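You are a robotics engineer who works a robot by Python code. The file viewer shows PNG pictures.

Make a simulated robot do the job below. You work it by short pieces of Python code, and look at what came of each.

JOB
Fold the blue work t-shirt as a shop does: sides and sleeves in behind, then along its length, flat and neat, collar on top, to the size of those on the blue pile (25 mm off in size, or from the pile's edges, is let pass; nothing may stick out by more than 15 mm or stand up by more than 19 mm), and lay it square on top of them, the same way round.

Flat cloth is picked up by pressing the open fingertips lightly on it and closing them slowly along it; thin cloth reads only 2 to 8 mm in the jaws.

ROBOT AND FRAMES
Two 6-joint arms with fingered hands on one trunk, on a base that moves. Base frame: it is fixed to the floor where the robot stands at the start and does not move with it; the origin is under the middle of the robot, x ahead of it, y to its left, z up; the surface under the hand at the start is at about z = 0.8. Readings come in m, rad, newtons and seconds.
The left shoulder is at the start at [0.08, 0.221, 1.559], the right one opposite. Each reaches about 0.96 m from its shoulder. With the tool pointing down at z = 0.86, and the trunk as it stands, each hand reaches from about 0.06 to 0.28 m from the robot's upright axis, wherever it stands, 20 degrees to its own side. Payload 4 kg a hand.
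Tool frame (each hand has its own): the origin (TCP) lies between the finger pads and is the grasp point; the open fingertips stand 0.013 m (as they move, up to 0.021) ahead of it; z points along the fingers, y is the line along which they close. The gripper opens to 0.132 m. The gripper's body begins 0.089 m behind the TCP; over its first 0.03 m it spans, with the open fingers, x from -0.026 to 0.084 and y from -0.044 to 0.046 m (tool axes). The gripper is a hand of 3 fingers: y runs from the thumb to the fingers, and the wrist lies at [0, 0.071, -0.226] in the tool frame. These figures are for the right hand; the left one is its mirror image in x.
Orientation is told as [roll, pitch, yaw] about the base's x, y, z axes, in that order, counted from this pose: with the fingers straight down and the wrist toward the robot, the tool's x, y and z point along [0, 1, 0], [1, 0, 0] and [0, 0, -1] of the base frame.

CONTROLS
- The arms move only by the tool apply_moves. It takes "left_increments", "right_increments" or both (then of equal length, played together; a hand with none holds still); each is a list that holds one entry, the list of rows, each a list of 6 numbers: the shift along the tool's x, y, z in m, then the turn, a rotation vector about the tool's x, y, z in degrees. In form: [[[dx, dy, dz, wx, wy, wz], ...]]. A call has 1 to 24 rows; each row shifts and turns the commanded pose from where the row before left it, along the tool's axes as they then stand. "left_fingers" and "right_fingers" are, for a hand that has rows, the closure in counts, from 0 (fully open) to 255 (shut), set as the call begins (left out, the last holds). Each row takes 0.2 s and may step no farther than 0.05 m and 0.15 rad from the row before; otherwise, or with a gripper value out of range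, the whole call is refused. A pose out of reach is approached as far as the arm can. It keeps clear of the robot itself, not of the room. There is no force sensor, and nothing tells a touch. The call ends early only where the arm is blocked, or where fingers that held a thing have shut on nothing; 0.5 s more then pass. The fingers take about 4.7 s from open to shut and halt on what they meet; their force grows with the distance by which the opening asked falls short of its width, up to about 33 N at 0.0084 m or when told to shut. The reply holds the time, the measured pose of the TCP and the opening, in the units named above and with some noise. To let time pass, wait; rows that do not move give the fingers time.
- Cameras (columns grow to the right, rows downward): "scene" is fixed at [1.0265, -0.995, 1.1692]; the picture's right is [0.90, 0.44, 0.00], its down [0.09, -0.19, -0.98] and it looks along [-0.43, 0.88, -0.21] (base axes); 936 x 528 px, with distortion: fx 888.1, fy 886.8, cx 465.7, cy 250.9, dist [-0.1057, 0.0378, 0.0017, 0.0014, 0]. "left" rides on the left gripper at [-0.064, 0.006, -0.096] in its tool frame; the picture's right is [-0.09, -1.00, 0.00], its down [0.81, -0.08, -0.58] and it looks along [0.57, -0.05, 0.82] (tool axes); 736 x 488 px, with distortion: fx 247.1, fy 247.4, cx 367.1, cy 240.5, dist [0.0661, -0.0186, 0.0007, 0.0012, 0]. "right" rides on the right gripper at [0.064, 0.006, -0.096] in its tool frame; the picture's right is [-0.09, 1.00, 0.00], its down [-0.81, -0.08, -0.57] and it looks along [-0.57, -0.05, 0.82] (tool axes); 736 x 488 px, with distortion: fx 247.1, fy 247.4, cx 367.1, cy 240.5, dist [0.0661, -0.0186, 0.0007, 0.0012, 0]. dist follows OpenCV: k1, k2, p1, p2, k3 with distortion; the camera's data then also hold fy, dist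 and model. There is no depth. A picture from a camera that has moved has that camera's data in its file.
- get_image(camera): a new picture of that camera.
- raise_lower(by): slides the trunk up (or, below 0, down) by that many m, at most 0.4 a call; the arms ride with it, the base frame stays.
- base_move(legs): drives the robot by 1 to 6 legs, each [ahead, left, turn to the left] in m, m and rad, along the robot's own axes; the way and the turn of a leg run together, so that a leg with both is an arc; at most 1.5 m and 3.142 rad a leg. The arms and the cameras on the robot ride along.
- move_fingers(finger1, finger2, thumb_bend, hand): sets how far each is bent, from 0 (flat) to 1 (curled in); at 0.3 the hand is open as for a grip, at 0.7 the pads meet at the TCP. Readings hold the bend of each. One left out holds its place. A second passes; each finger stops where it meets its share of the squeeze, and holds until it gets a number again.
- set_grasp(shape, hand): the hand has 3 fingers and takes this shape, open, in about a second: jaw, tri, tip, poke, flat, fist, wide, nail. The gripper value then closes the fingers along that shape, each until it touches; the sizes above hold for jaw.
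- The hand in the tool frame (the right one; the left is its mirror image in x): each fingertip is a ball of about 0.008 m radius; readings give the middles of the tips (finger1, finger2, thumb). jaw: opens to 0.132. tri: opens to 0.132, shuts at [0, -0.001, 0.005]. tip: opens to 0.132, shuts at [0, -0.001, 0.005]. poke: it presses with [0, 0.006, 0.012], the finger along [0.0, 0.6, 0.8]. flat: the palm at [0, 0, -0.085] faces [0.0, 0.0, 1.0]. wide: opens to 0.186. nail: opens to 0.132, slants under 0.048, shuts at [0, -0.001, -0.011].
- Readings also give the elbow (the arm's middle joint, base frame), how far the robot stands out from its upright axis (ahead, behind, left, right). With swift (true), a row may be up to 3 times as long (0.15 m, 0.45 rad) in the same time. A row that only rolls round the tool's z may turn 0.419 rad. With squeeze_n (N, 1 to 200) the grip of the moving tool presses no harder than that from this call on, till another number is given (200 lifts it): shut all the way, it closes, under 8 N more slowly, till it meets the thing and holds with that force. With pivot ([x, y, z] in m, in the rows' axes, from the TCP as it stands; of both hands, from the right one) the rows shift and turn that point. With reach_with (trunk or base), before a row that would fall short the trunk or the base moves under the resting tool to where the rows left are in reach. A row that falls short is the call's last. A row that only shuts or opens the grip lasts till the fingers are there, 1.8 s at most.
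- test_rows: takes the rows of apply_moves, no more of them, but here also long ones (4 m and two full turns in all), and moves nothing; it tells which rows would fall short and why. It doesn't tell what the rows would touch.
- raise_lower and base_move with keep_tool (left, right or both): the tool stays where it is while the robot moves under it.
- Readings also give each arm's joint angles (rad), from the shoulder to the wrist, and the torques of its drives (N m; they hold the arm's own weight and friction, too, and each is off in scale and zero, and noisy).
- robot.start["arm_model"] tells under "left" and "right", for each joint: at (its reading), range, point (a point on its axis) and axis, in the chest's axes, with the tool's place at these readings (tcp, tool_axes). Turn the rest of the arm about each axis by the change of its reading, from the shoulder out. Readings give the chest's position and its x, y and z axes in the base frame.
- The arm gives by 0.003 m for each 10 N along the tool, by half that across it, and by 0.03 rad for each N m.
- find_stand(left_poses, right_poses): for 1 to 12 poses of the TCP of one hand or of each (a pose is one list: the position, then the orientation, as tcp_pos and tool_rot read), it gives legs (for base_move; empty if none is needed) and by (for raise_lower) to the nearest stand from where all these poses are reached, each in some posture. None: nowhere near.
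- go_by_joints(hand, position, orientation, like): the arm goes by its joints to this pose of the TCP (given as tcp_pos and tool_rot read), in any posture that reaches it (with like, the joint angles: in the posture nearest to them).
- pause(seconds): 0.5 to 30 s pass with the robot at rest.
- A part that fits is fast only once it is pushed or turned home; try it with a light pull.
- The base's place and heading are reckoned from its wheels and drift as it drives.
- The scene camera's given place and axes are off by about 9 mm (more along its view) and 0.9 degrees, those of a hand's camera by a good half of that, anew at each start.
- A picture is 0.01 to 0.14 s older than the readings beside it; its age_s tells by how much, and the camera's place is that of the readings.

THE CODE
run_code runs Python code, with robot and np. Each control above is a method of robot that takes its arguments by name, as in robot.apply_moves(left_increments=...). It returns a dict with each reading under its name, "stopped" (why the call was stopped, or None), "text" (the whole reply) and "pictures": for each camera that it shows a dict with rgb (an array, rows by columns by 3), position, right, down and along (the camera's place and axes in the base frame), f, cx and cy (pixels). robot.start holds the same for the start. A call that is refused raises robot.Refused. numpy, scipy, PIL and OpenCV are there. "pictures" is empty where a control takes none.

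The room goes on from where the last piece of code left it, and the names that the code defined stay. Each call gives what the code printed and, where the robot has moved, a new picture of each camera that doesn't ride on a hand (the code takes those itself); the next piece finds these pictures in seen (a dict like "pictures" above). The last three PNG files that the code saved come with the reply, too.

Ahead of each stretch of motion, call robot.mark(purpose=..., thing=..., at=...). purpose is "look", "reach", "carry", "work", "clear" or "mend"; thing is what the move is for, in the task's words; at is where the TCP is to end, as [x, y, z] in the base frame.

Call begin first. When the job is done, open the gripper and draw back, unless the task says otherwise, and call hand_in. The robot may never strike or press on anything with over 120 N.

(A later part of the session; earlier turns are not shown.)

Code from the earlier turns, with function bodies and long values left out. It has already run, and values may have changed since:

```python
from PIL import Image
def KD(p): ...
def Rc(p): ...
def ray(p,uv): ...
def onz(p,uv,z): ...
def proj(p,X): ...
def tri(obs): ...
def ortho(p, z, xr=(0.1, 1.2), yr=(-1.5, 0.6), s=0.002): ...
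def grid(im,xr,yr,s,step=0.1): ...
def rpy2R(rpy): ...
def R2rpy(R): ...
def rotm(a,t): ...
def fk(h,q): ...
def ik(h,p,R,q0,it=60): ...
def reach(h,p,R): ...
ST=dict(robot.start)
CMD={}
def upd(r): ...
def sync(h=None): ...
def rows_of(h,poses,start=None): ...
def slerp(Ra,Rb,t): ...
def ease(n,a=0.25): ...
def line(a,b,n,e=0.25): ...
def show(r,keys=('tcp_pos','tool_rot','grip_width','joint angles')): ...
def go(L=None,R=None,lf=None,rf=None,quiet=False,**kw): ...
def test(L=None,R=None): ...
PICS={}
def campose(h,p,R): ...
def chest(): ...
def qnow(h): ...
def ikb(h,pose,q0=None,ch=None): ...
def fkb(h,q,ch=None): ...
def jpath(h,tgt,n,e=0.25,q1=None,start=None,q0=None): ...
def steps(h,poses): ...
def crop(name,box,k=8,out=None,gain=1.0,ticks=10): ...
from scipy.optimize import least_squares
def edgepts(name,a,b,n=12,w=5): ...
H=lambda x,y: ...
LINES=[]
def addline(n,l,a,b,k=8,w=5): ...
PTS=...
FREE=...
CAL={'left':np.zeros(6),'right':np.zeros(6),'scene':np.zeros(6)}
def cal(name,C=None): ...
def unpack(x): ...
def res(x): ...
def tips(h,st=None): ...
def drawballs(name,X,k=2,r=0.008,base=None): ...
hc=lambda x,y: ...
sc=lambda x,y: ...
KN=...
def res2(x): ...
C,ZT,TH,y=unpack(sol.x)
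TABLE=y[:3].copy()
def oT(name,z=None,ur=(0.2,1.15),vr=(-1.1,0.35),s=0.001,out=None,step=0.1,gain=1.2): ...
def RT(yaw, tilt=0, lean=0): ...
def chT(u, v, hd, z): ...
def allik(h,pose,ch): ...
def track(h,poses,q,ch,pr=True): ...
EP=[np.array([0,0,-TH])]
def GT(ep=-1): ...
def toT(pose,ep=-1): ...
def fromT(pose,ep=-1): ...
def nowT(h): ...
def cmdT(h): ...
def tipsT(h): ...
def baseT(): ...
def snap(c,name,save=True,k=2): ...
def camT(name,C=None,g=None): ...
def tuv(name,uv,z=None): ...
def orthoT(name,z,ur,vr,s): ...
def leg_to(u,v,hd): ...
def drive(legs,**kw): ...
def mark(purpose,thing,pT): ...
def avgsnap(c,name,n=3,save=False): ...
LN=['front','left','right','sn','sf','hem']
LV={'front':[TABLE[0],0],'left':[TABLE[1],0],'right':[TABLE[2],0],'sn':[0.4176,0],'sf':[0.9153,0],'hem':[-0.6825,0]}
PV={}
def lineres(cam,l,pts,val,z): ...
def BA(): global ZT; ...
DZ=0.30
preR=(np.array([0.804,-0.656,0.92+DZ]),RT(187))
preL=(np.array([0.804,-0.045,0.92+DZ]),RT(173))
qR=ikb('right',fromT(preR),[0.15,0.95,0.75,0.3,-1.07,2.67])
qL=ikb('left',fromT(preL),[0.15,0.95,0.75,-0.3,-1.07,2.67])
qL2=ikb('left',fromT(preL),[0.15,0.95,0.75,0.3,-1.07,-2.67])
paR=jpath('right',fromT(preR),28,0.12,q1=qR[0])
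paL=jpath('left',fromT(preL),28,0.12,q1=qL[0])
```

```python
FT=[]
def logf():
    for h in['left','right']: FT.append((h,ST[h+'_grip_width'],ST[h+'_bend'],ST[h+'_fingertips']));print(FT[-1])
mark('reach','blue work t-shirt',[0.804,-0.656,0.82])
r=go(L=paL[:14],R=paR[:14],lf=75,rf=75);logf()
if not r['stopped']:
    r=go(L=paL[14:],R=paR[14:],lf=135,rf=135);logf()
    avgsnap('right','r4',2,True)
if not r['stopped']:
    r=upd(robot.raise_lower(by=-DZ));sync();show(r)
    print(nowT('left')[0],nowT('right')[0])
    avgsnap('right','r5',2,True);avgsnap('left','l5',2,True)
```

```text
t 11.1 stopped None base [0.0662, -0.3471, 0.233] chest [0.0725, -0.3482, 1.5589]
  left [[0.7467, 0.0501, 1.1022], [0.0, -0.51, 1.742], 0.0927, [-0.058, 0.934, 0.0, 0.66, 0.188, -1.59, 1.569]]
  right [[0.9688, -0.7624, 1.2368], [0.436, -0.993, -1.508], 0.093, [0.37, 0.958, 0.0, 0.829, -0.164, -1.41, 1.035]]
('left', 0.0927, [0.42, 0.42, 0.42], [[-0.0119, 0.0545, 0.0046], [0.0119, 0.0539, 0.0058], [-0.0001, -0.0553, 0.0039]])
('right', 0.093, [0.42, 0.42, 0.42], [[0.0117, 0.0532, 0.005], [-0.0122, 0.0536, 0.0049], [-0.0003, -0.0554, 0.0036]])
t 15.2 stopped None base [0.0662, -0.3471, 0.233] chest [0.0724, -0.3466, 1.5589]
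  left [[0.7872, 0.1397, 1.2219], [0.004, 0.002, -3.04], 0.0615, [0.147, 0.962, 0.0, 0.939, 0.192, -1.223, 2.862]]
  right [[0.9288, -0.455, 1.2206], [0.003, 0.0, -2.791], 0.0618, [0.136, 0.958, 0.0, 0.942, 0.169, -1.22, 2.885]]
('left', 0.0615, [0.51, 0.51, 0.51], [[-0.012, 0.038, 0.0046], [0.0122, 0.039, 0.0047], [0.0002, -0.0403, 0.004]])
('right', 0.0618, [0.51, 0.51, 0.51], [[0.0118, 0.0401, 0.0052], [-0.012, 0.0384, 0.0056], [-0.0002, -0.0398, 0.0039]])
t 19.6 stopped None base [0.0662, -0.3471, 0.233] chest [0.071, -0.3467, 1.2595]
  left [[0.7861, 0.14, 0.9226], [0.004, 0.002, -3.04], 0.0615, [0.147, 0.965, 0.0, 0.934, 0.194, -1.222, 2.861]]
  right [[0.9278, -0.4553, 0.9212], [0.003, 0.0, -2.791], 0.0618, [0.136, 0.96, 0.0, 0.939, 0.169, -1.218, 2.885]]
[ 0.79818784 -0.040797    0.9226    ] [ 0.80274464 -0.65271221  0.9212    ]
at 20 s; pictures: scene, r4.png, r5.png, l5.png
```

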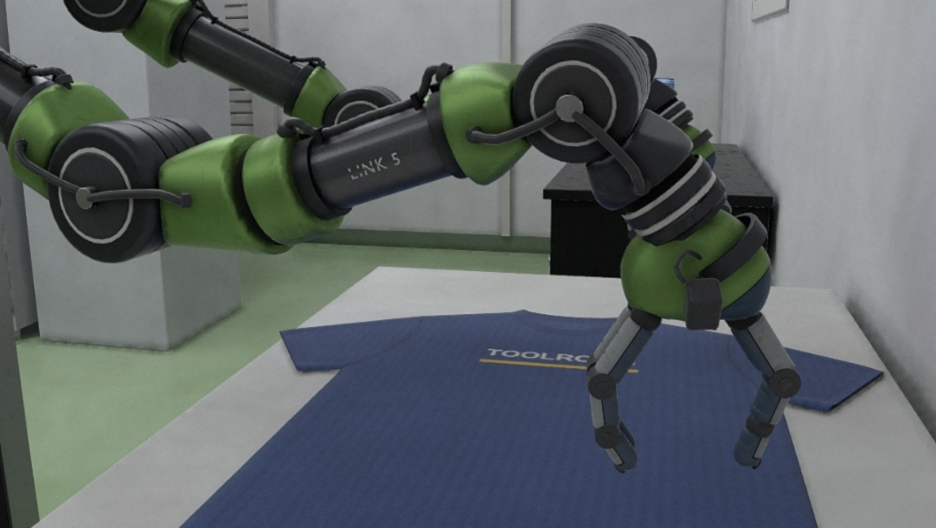

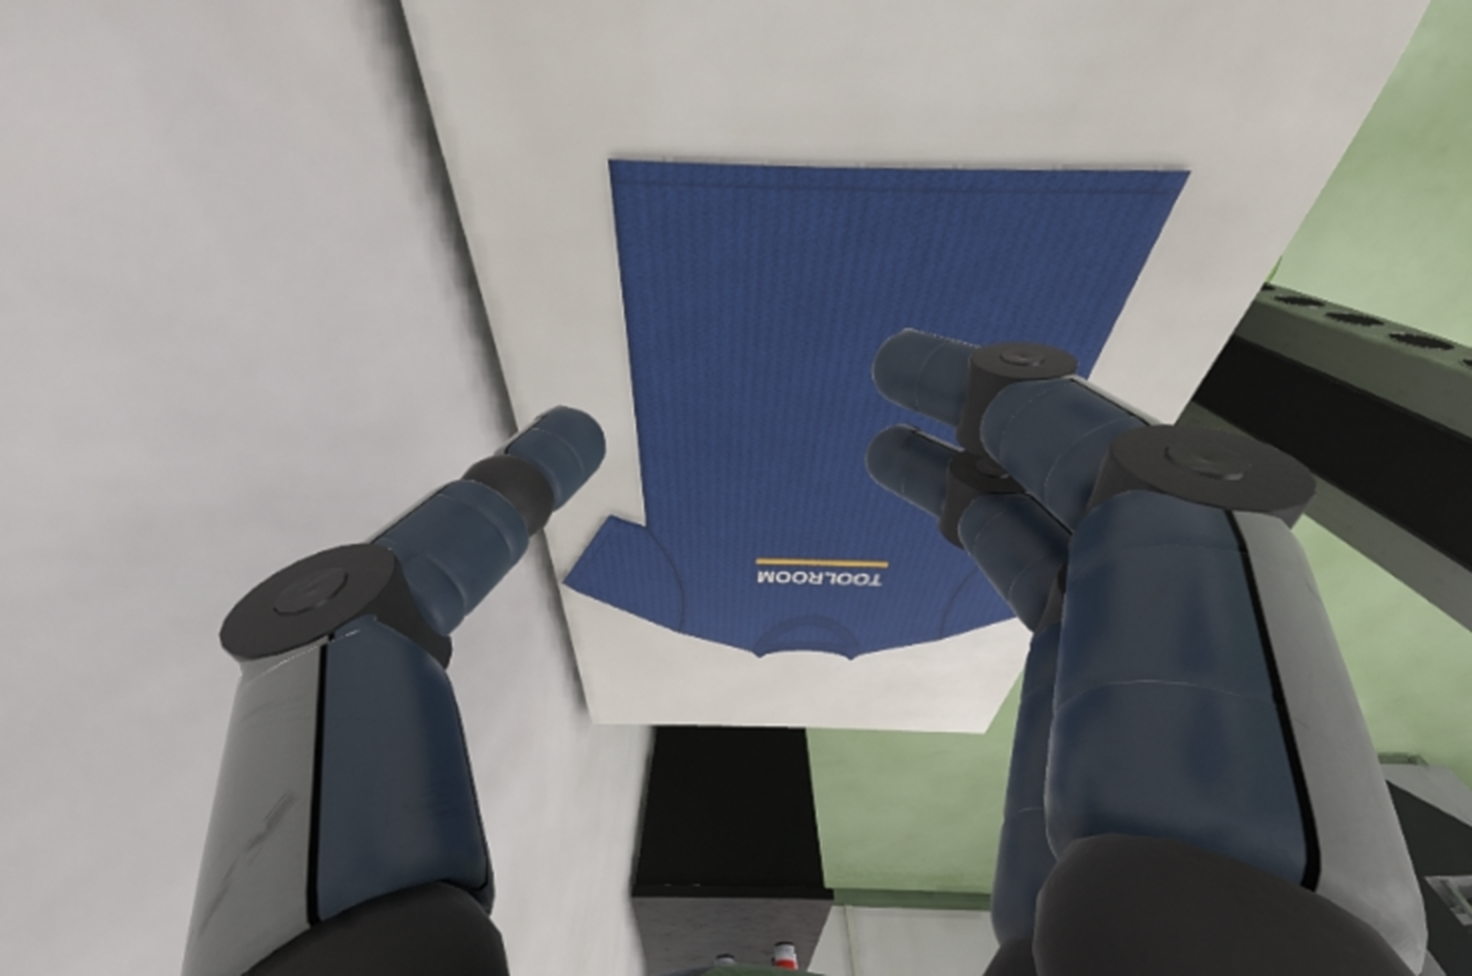

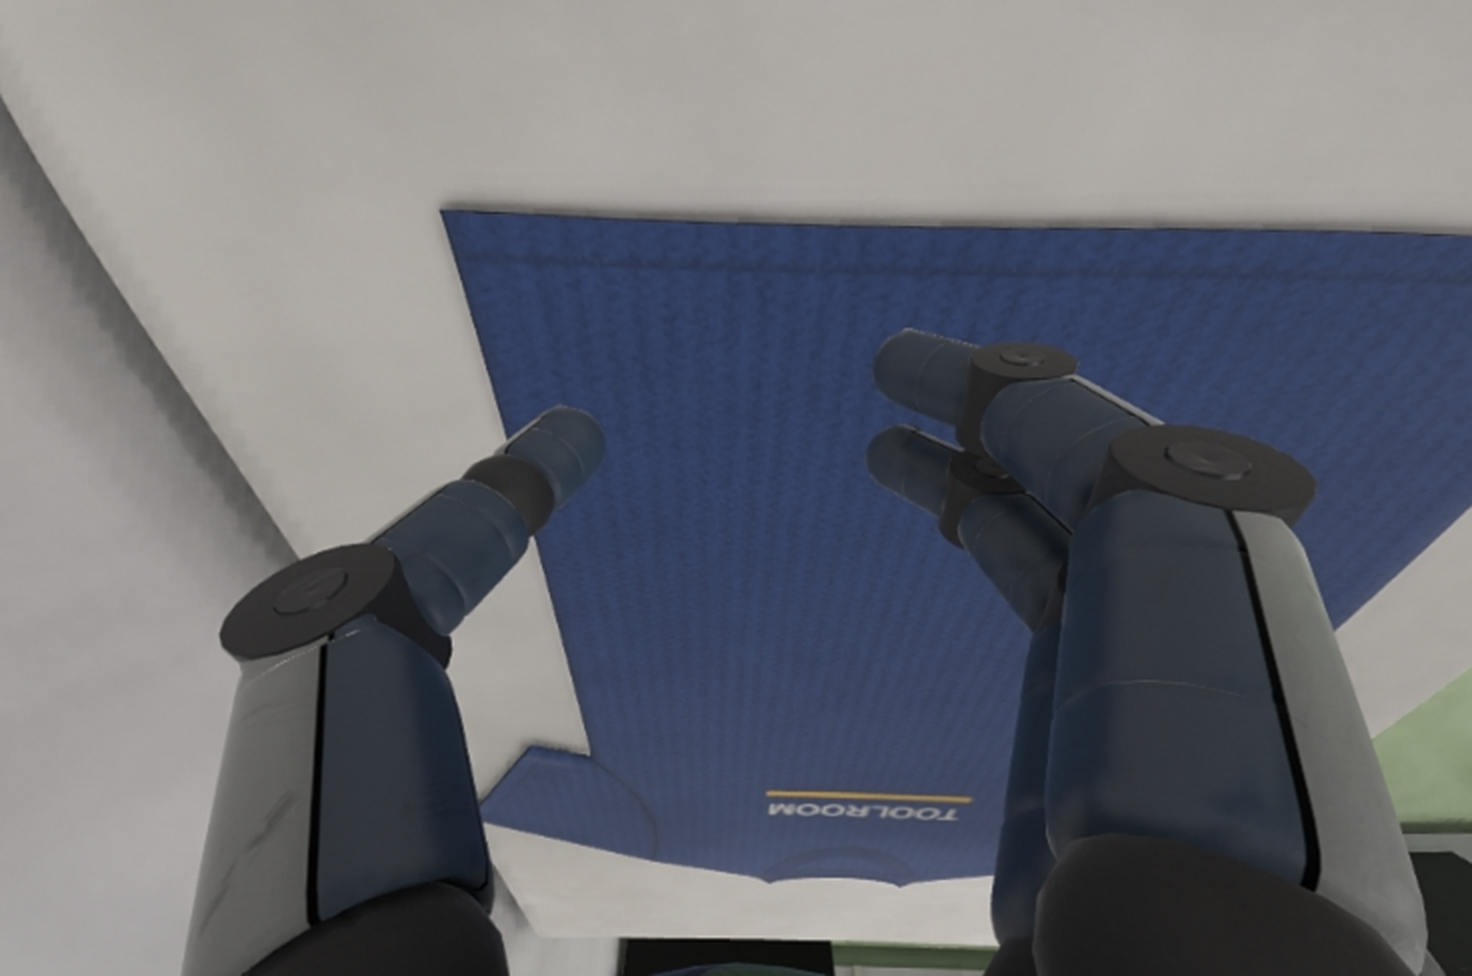

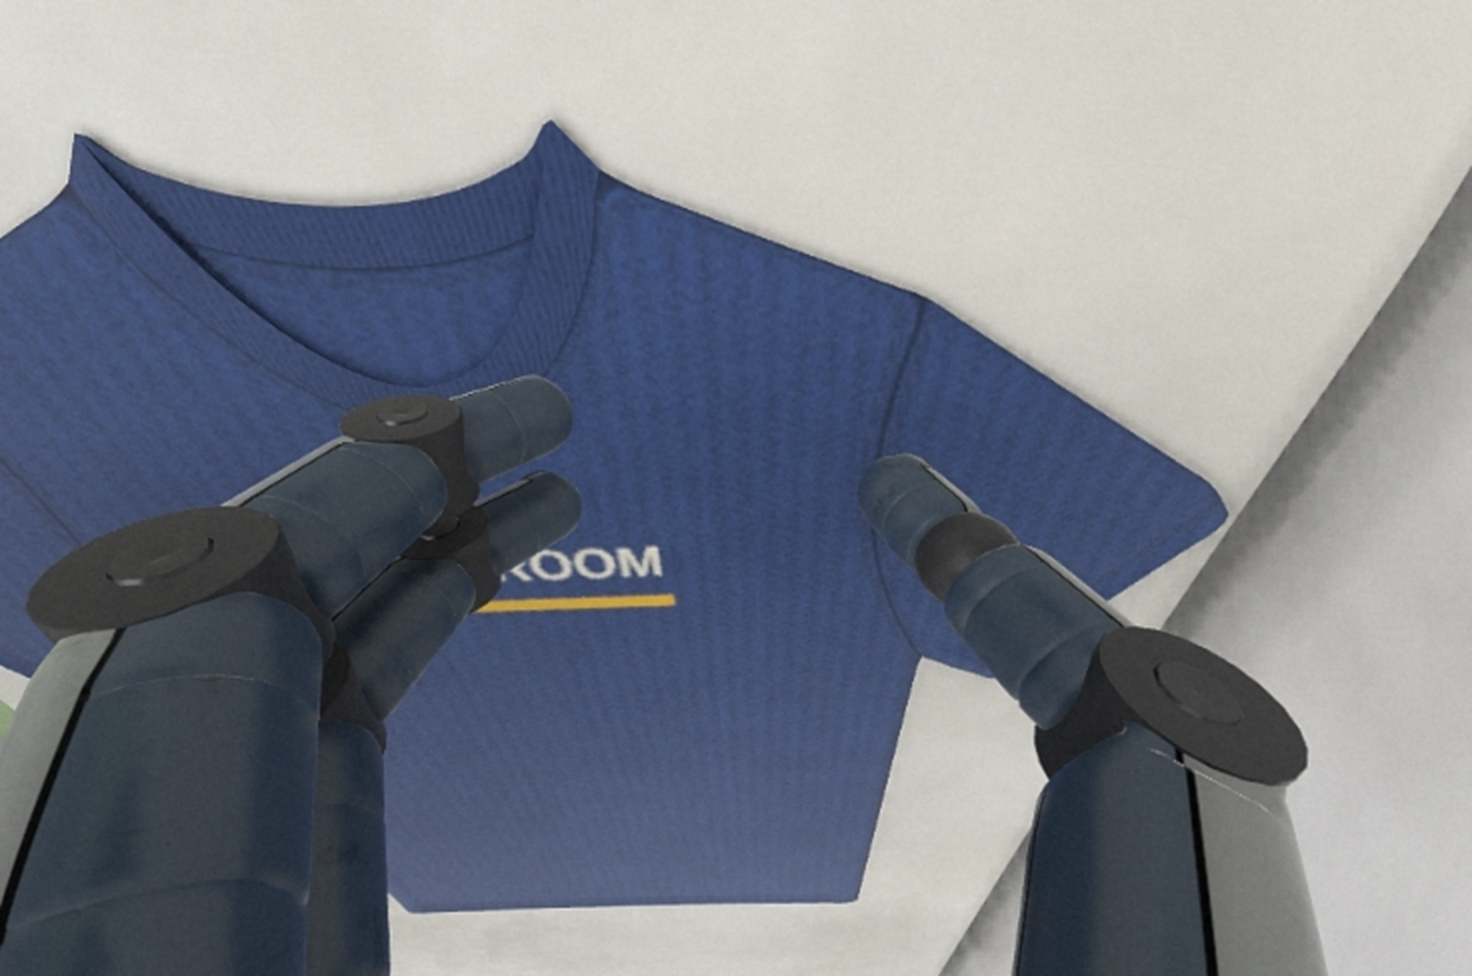

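```python
EP.append(EP[-1].copy())
for n in['r4','r5','l5']: PICS[n]['ep']=len(EP)-1
addline('r4','front',H(1420,15),H(1190,405));addline('r4','left',H(605,723),H(975,732));addline('r4','hem',H(625,159),H(1175,170));addline('r4','sn',H(1184,182),H(1095,365));addline('r4','sf',H(610,175),H(645,510))
addline('r5','hem',H(460,211),H(1440,234),10);addline('r5','sf',H(447,228),H(503,410),4);addline('r5','sf',H(540,555),H(586,735),4)
addline('l5','sf',H(917,675),H(860,890),5);addline('l5','hem',H(430,912),H(845,900),5)
PTS['hf']+=[('r4',H(609,159)),('r5',H(441,210)),('l5',H(858,900))]
PTS['ctf']+=[('r4',H(759,657)),('l5',H(551,120))];PTS['ctn']+=[('r4',H(852,659)),('l5',H(75,133))]
PTS['uaf']+=[('r4',H(646,526)),('r5',H(591,756)),('l5',H(922,656))]
PTS['hn']=[('r4',H(1190,171)),('right0',H(725,710))]
BA()
print('shoulder edge',tuv('l5',[H(600,172),H(750,235),H(925,295)]).round(4))
for h in['left','right']: print(h,nowT(h)[0].round(4),tipsT(h).round(4),ST[h+'_joint torques'])
```

```text
cost 31.8 420 max 2.4 z 0.8029
{'left': array([ 0.0028, -0.003 ,  0.0121,  0.0147,  0.0028,  0.0053]), 'right': array([ 0.0002,  0.0051,  0.0031, -0.013 , -0.004 ,  0.0026]), 'scene': array([-0.0052, -0.0009,  0.0002, -0.0134,  0.0151,  0.0082])}
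{1: array([ 0.0004,  0.0013, -0.0084]), 2: array([-0.0003, -0.0035, -0.0052])}
{'front': array([ 3.01e-01, -2.00e-04]), 'left': array([ 2.382e-01, -2.000e-04]), 'right': array([-1.446e+00, -2.000e-04]), 'sn': array([0.4177, 0.0023]), 'sf': array([ 9.145e-01, -1.000e-04]), 'hem': array([-0.68  ,  0.0019])}
{'ctf': array([0.7436, 0.0226, 0.8049]), 'ctn': array([0.5906, 0.0224, 0.8049]), 'O1': array([ 0.6052, -0.1725,  0.8049]), 'O2': array([ 0.6299, -0.1726,  0.8049]), 'O3': array([ 0.6956, -0.1729,  0.8049]), 'O4': array([ 0.7199, -0.1728,  0.8049]), 'shn': array([ 0.4549, -0.038 ,  0.8049]), 'uan': array([ 0.4174, -0.2633,  0.8049]), 'hf': array([ 0.914 , -0.6776,  0.8049]), 'uaf': array([ 0.9152, -0.2635,  0.8049]), 'hn': array([ 0.4201, -0.6779,  0.8049]), 'pcn': array([ 0.9166, -1.1814,  0.8434]), 'pcf': array([ 0.9179, -1.3256,  0.845 ]), 'pbf': array([ 0.7023, -1.3461,  0.8551]), 'psn': array([ 0.8809, -1.1207,  0.8558]), 'nb': array([ 1.0536, -1.5546,  0.8208]), 'nb2': array([ 0.913 , -1.7386,  0.8248])}
shoulder edge [[ 0.7567  0.0085  0.8049]
 [ 0.8079 -0.012   0.8049]
 [ 0.8761 -0.0359  0.8049]]
left [ 0.7972 -0.0412  0.9226] [[ 0.761  -0.0247  0.9179]
 [ 0.757  -0.0486  0.9179]
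 [ 0.8372 -0.0463  0.9187]] [0.15, 19.95, -1.2, 6.39, 0.49, 0.65, 0.09]
right [ 0.8034 -0.6531  0.9212] [[ 0.7652 -0.6699  0.916 ]
 [ 0.7638 -0.6461  0.9156]
 [ 0.8429 -0.6479  0.9173]] [0.43, 37.84, -1.25, 10.67, 0.0, 0.73, -0.15]
at 20 s; pictures: none, as the robot has not moved
```

```python
def lineT(h,tgt,n,e=0.25): return line(CMD[h],fromT(tgt),n,e)
def rep():
    for h in['left','right']:
        print(h,'cmd',cmdT(h)[0].round(4),'now',nowT(h)[0].round(4),'w',ST[h+'_grip_width'],'tipz',tipsT(h)[:,2].round(4),'bend',ST[h+'_bend'],'tq',ST[h+'_joint torques'])
PL=np.array([0.8035,-0.040]);PR=np.array([0.8035,-0.656])
def both(z,n,**kw):
    return go(L=lineT('left',(np.r_[PL,z],RT(173)),n),R=lineT('right',(np.r_[PR,z],RT(187)),n),quiet=True,**kw)
mark('reach','blue work t-shirt',[0.8035,-0.656,0.815])
both(0.823,7);rep()
both(0.817,2);rep()
print(ST['left_fingertips'],ST['right_fingertips'])
avgsnap('right','r6',1,True);avgsnap('left','l6',1,True)
```

```text
left cmd [ 0.8035 -0.04    0.823 ] now [ 0.8046 -0.04    0.8218] w 0.0615 tipz [0.8172 0.8171 0.8178] bend [0.51, 0.51, 0.51] tq [-0.22, 19.68, -0.62, 7.4, 0.51, 0.65, 0.11]
right cmd [ 0.8035 -0.656   0.823 ] now [ 0.8033 -0.656   0.8226] w 0.0619 tipz [0.8176 0.8171 0.8185] bend [0.51, 0.51, 0.51] tq [0.21, 36.0, -0.84, 11.8, 0.01, 0.64, 0.0]
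left cmd [ 0.8035 -0.04    0.817 ] now [ 0.805  -0.0397  0.817 ] w 0.0616 tipz [0.8124 0.8123 0.813 ] bend [0.51, 0.51, 0.51] tq [-0.52, 19.02, -1.01, 6.02, 0.54, 0.67, 0.2]
right cmd [ 0.8035 -0.656   0.817 ] now [ 0.8038 -0.6561  0.8171] w 0.0619 tipz [0.8121 0.8116 0.813 ] bend [0.51, 0.51, 0.51] tq [-1.09, 36.63, -0.96, 9.47, -0.02, 0.7, -0.16]
[[-0.012, 0.038, 0.0046], [0.0122, 0.039, 0.0047], [0.0002, -0.0403, 0.004]] [[0.0118, 0.0401, 0.0052], [-0.012, 0.0384, 0.0056], [-0.0002, -0.0398, 0.0039]]
at 22 s; pictures: scene, r6.png, l6.png
```

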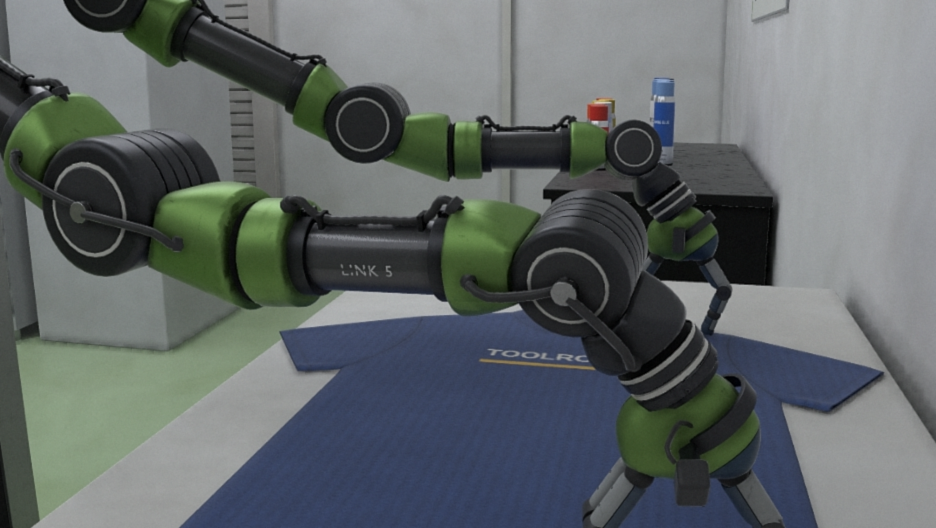

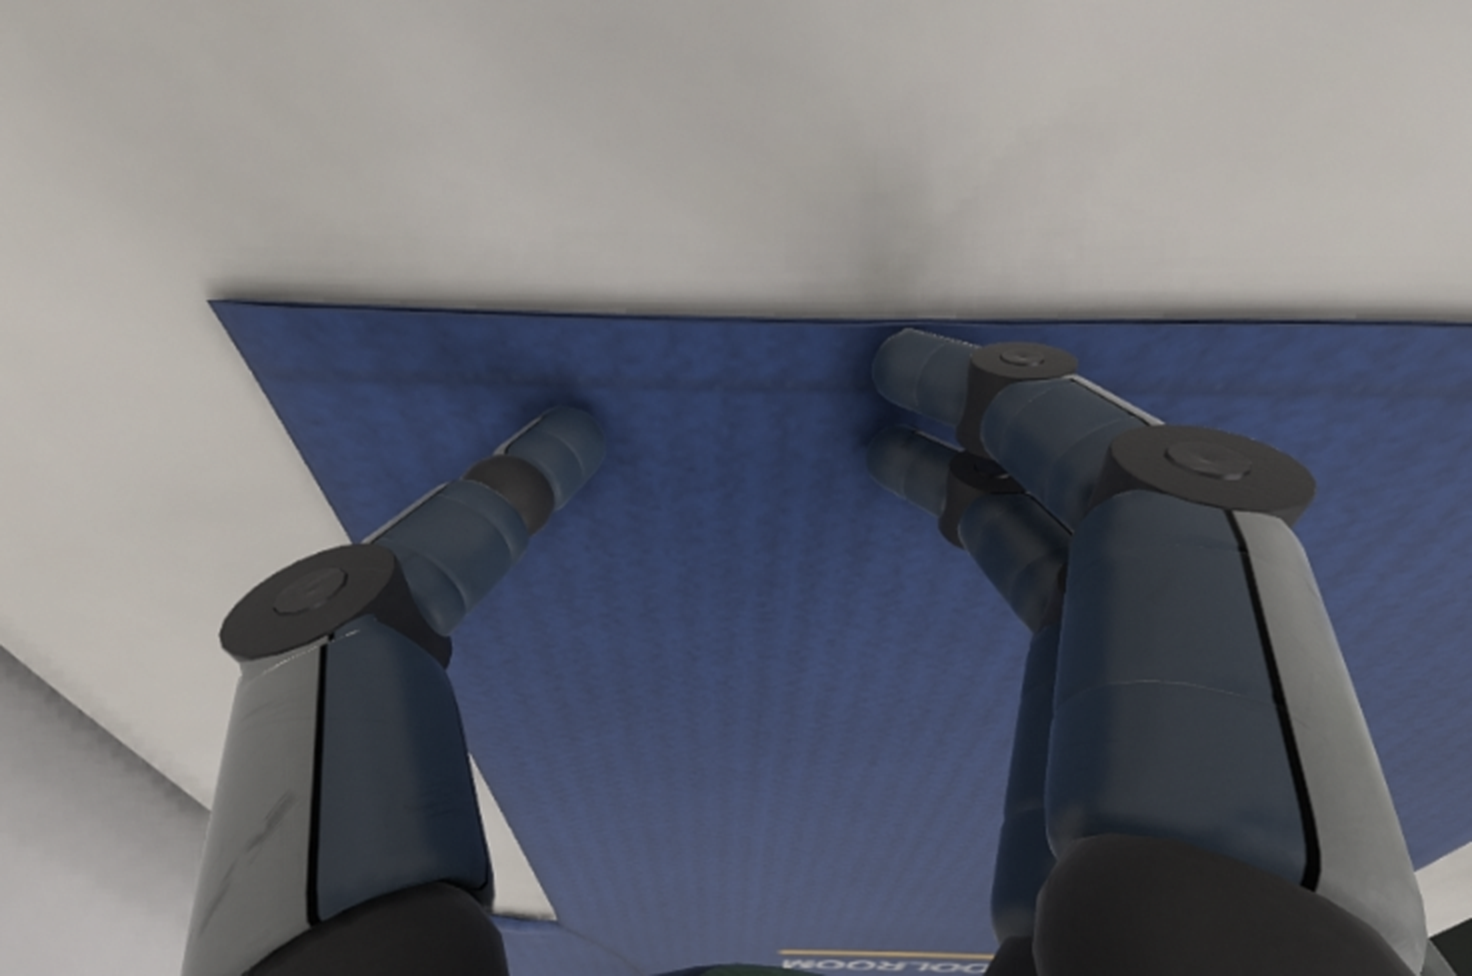

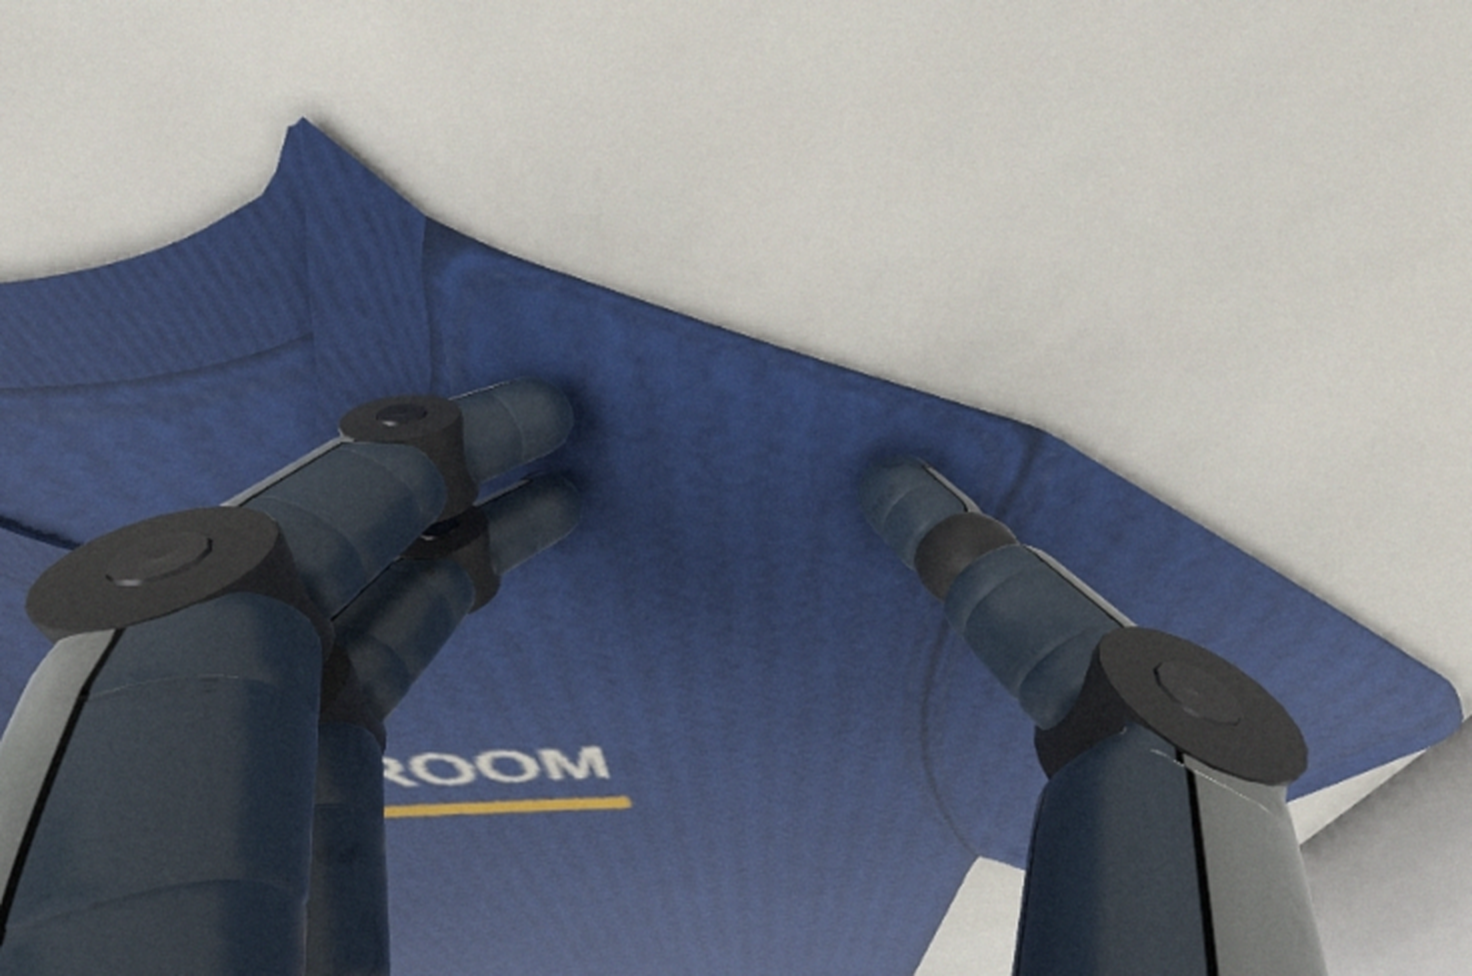

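```python
both(0.8145,1);rep()
print(ST['left_fingertips'],ST['right_fingertips'])
```

```text
left cmd [ 0.8035 -0.04    0.8145] now [ 0.8045 -0.0397  0.8166] w 0.0615 tipz [0.812  0.8119 0.8126] bend [0.51, 0.51, 0.51] tq [-0.95, 16.77, -1.42, 4.76, 0.45, -0.05, 0.19]
right cmd [ 0.8035 -0.656   0.8145] now [ 0.804  -0.656   0.8162] w 0.062 tipz [0.8111 0.8106 0.8122] bend [0.51, 0.51, 0.51] tq [-1.38, 33.28, -1.16, 8.95, -0.16, 0.08, 0.04]
[[-0.012, 0.038, 0.0046], [0.0122, 0.039, 0.0047], [0.0002, -0.0403, 0.004]] [[0.0118, 0.0401, 0.0052], [-0.012, 0.0384, 0.0056], [-0.0002, -0.0398, 0.0039]]
at 23 s; pictures: scene
```

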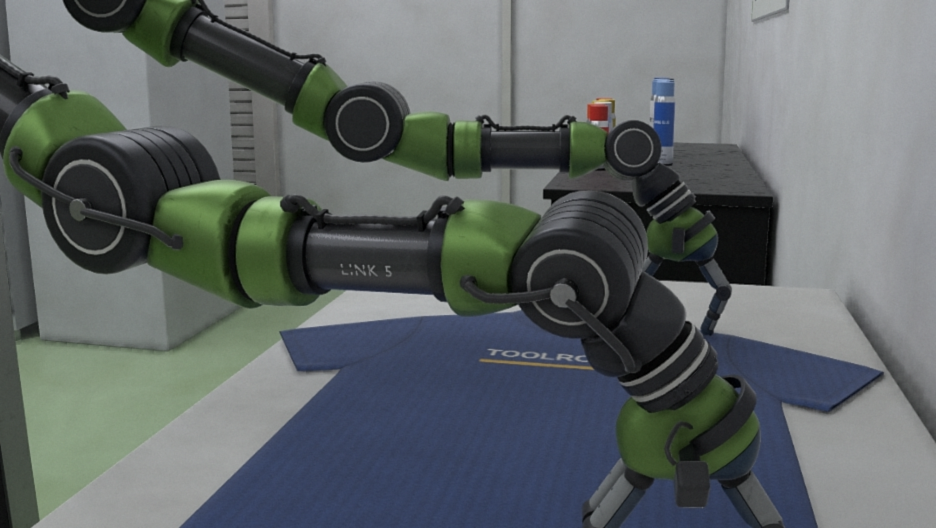

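```python
mark('work','blue work t-shirt',[0.8035,-0.656,0.815])
go(L=lineT('left',(np.r_[PL,0.8143],RT(173,-0.7)),1)*1+[fromT((np.r_[PL,0.8143],RT(173,-0.7)))]*4,R=lineT('right',(np.r_[PR,0.814],RT(187,-1.0)),1)+[fromT((np.r_[PR,0.814],RT(187,-1.0)))]*4,lf=200,rf=200,quiet=True);rep()
avgsnap('right','r7',1,True);avgsnap('left','l7',1,True)
```

```text
left cmd [ 0.8035 -0.04    0.8143] now [ 0.8045 -0.0395  0.8149] w 0.0153 tipz [0.8107 0.812  0.8137] bend [0.68, 0.69, 0.67] tq [0.49, 18.03, -1.06, 4.8, 0.14, 0.17, 0.12]
right cmd [ 0.8035 -0.656   0.814 ] now [ 0.8036 -0.6563  0.8141] w 0.0126 tipz [0.8111 0.8115 0.8136] bend [0.7, 0.7, 0.68] tq [0.12, 35.54, -1.23, 9.66, -0.09, 0.46, -0.11]
at 25 s; pictures: scene, r7.png, l7.png
```

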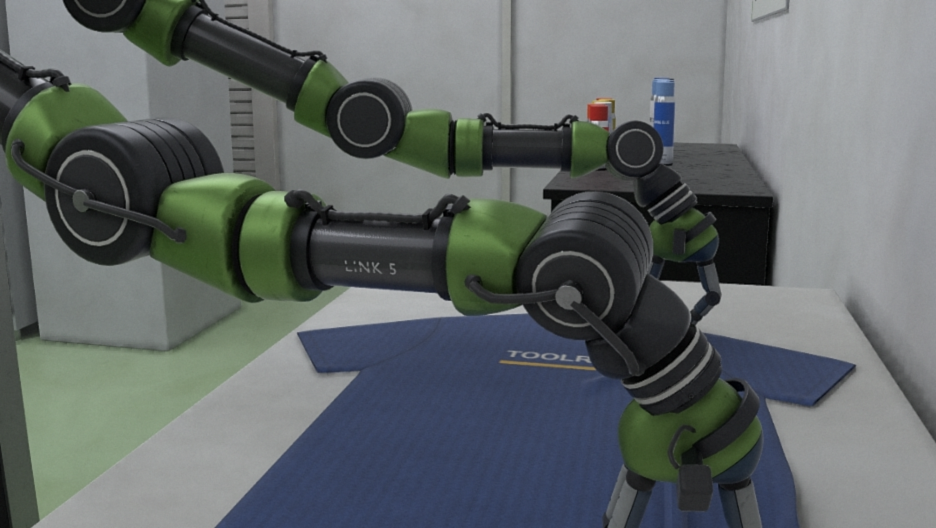

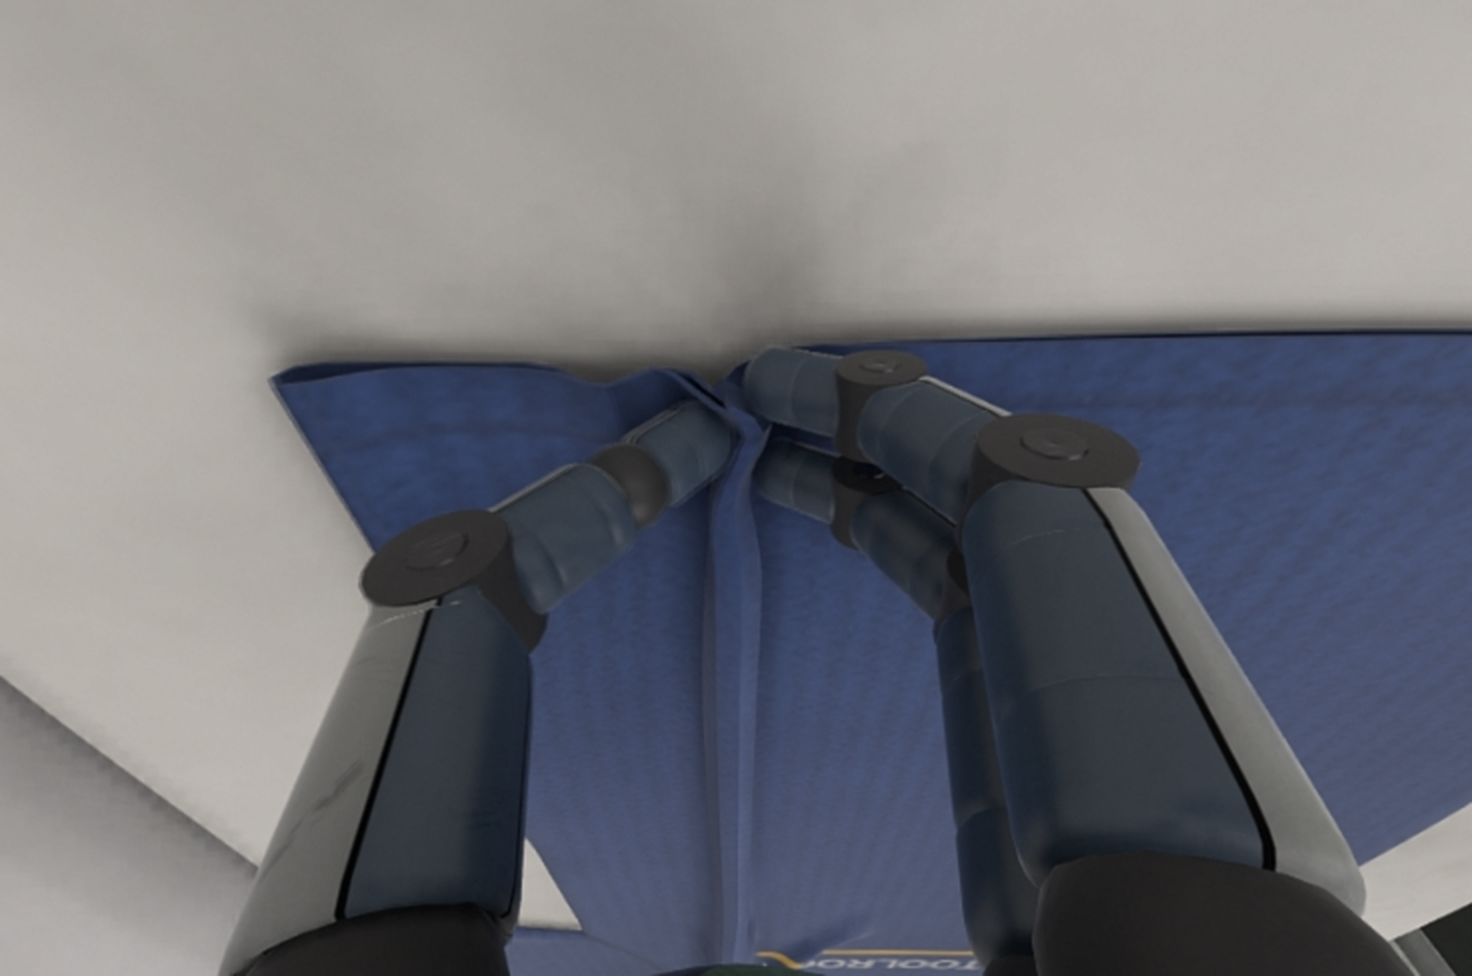

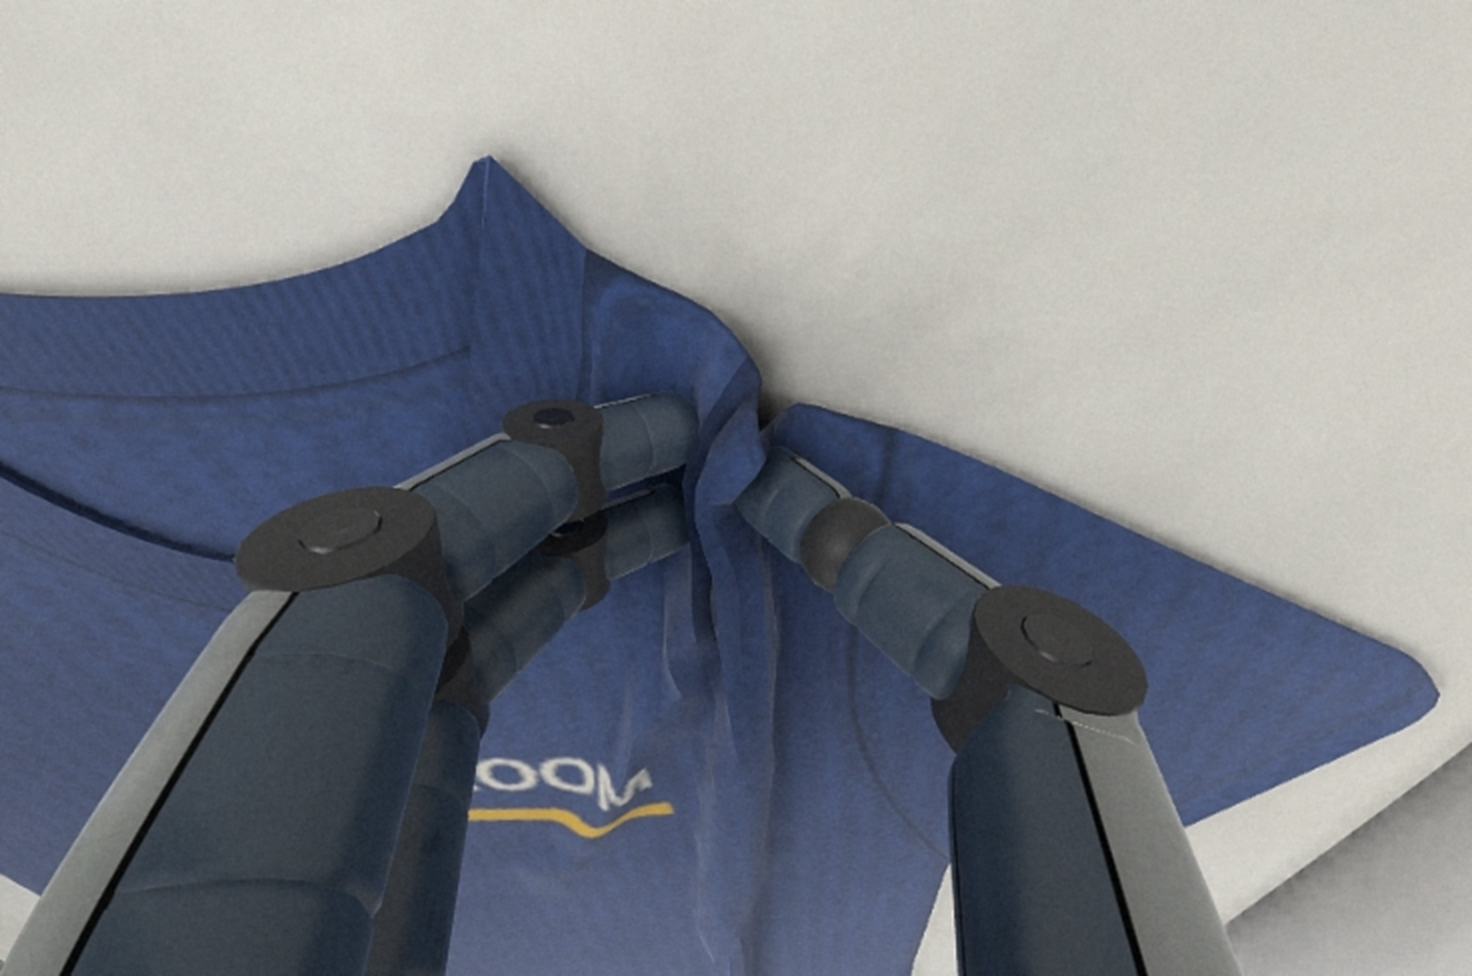

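```python
go(L=[CMD['left']],R=[CMD['right']],lf=255,rf=255,quiet=True);rep()
print(ST['left_fingertips'],ST['right_fingertips'])
def pair(u,z,tilt,dv=0.0):
    return (np.array([u,PL[1]+dv,z]),RT(173,tilt)),(np.array([u,PR[1]-dv,z]),RT(187,tilt))
from scipy.interpolate import PchipInterpolator
def curve(W,n,e=0.2,wt=None):
    W=np.array(W,float);wt=np.ones(W.shape[1]) if wt is None else np.array(wt)
    s=np.r_[0,np.cumsum(np.linalg.norm(np.diff(W,axis=0)*wt,axis=1))]
    return PchipInterpolator(s/s[-1],W)(ease(n,e))
def gopair(W,n,e=0.2,dry=False,**kw):
    c=curve(W,n,e,[1,1,0.002,1]);L=[fromT(pair(*w)[0]) for w in c];R=[fromT(pair(*w)[1]) for w in c]
    if dry: print(steps('left',L),steps('right',R));return test(L=L,R=R)
    return go(L=L,R=R,quiet=True,**kw)
mark('work','blue work t-shirt',[0.92,-0.656,1.34])
gopair([(0.8035,0.8143,-0.8,0),(0.807,0.90,6,0.001)],6);rep()
avgsnap('right','r8',1,True);avgsnap('left','l8',1,True)
```

```text
left cmd [ 0.8035 -0.04    0.8143] now [ 0.8042 -0.0394  0.8147] w 0.0116 tipz [0.8124 0.8118 0.8135] bend [0.7, 0.71, 0.68] tq [0.81, 18.37, -0.8, 6.0, 0.26, 0.32, 0.1]
right cmd [ 0.8035 -0.656   0.814 ] now [ 0.8035 -0.6562  0.8137] w 0.0095 tipz [0.8117 0.8109 0.8139] bend [0.71, 0.71, 0.69] tq [0.12, 34.49, -1.54, 10.93, -0.16, 0.58, -0.11]
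[[-0.0122, 0.0094, 0.0024], [0.0113, 0.0085, 0.003], [0.0, -0.0084, 0.0011]] [[0.0123, 0.0071, 0.0021], [-0.0125, 0.0073, 0.003], [0.0001, -0.0049, -0.0003]]
left cmd [ 0.807 -0.039  0.9  ] now [ 0.808  -0.0389  0.8994] w 0.011 tipz [0.8956 0.8956 0.8991] bend [0.7, 0.71, 0.68] tq [0.98, 19.62, -1.06, 6.58, 0.32, 0.85, 0.01]
right cmd [ 0.807 -0.657  0.9  ] now [ 0.8078 -0.6571  0.8995] w 0.0092 tipz [0.8969 0.8956 0.9003] bend [0.71, 0.71, 0.69] tq [-0.77, 36.31, -1.14, 10.51, -0.16, 0.93, -0.21]
at 29 s; pictures: scene, r8.png, l8.png
```

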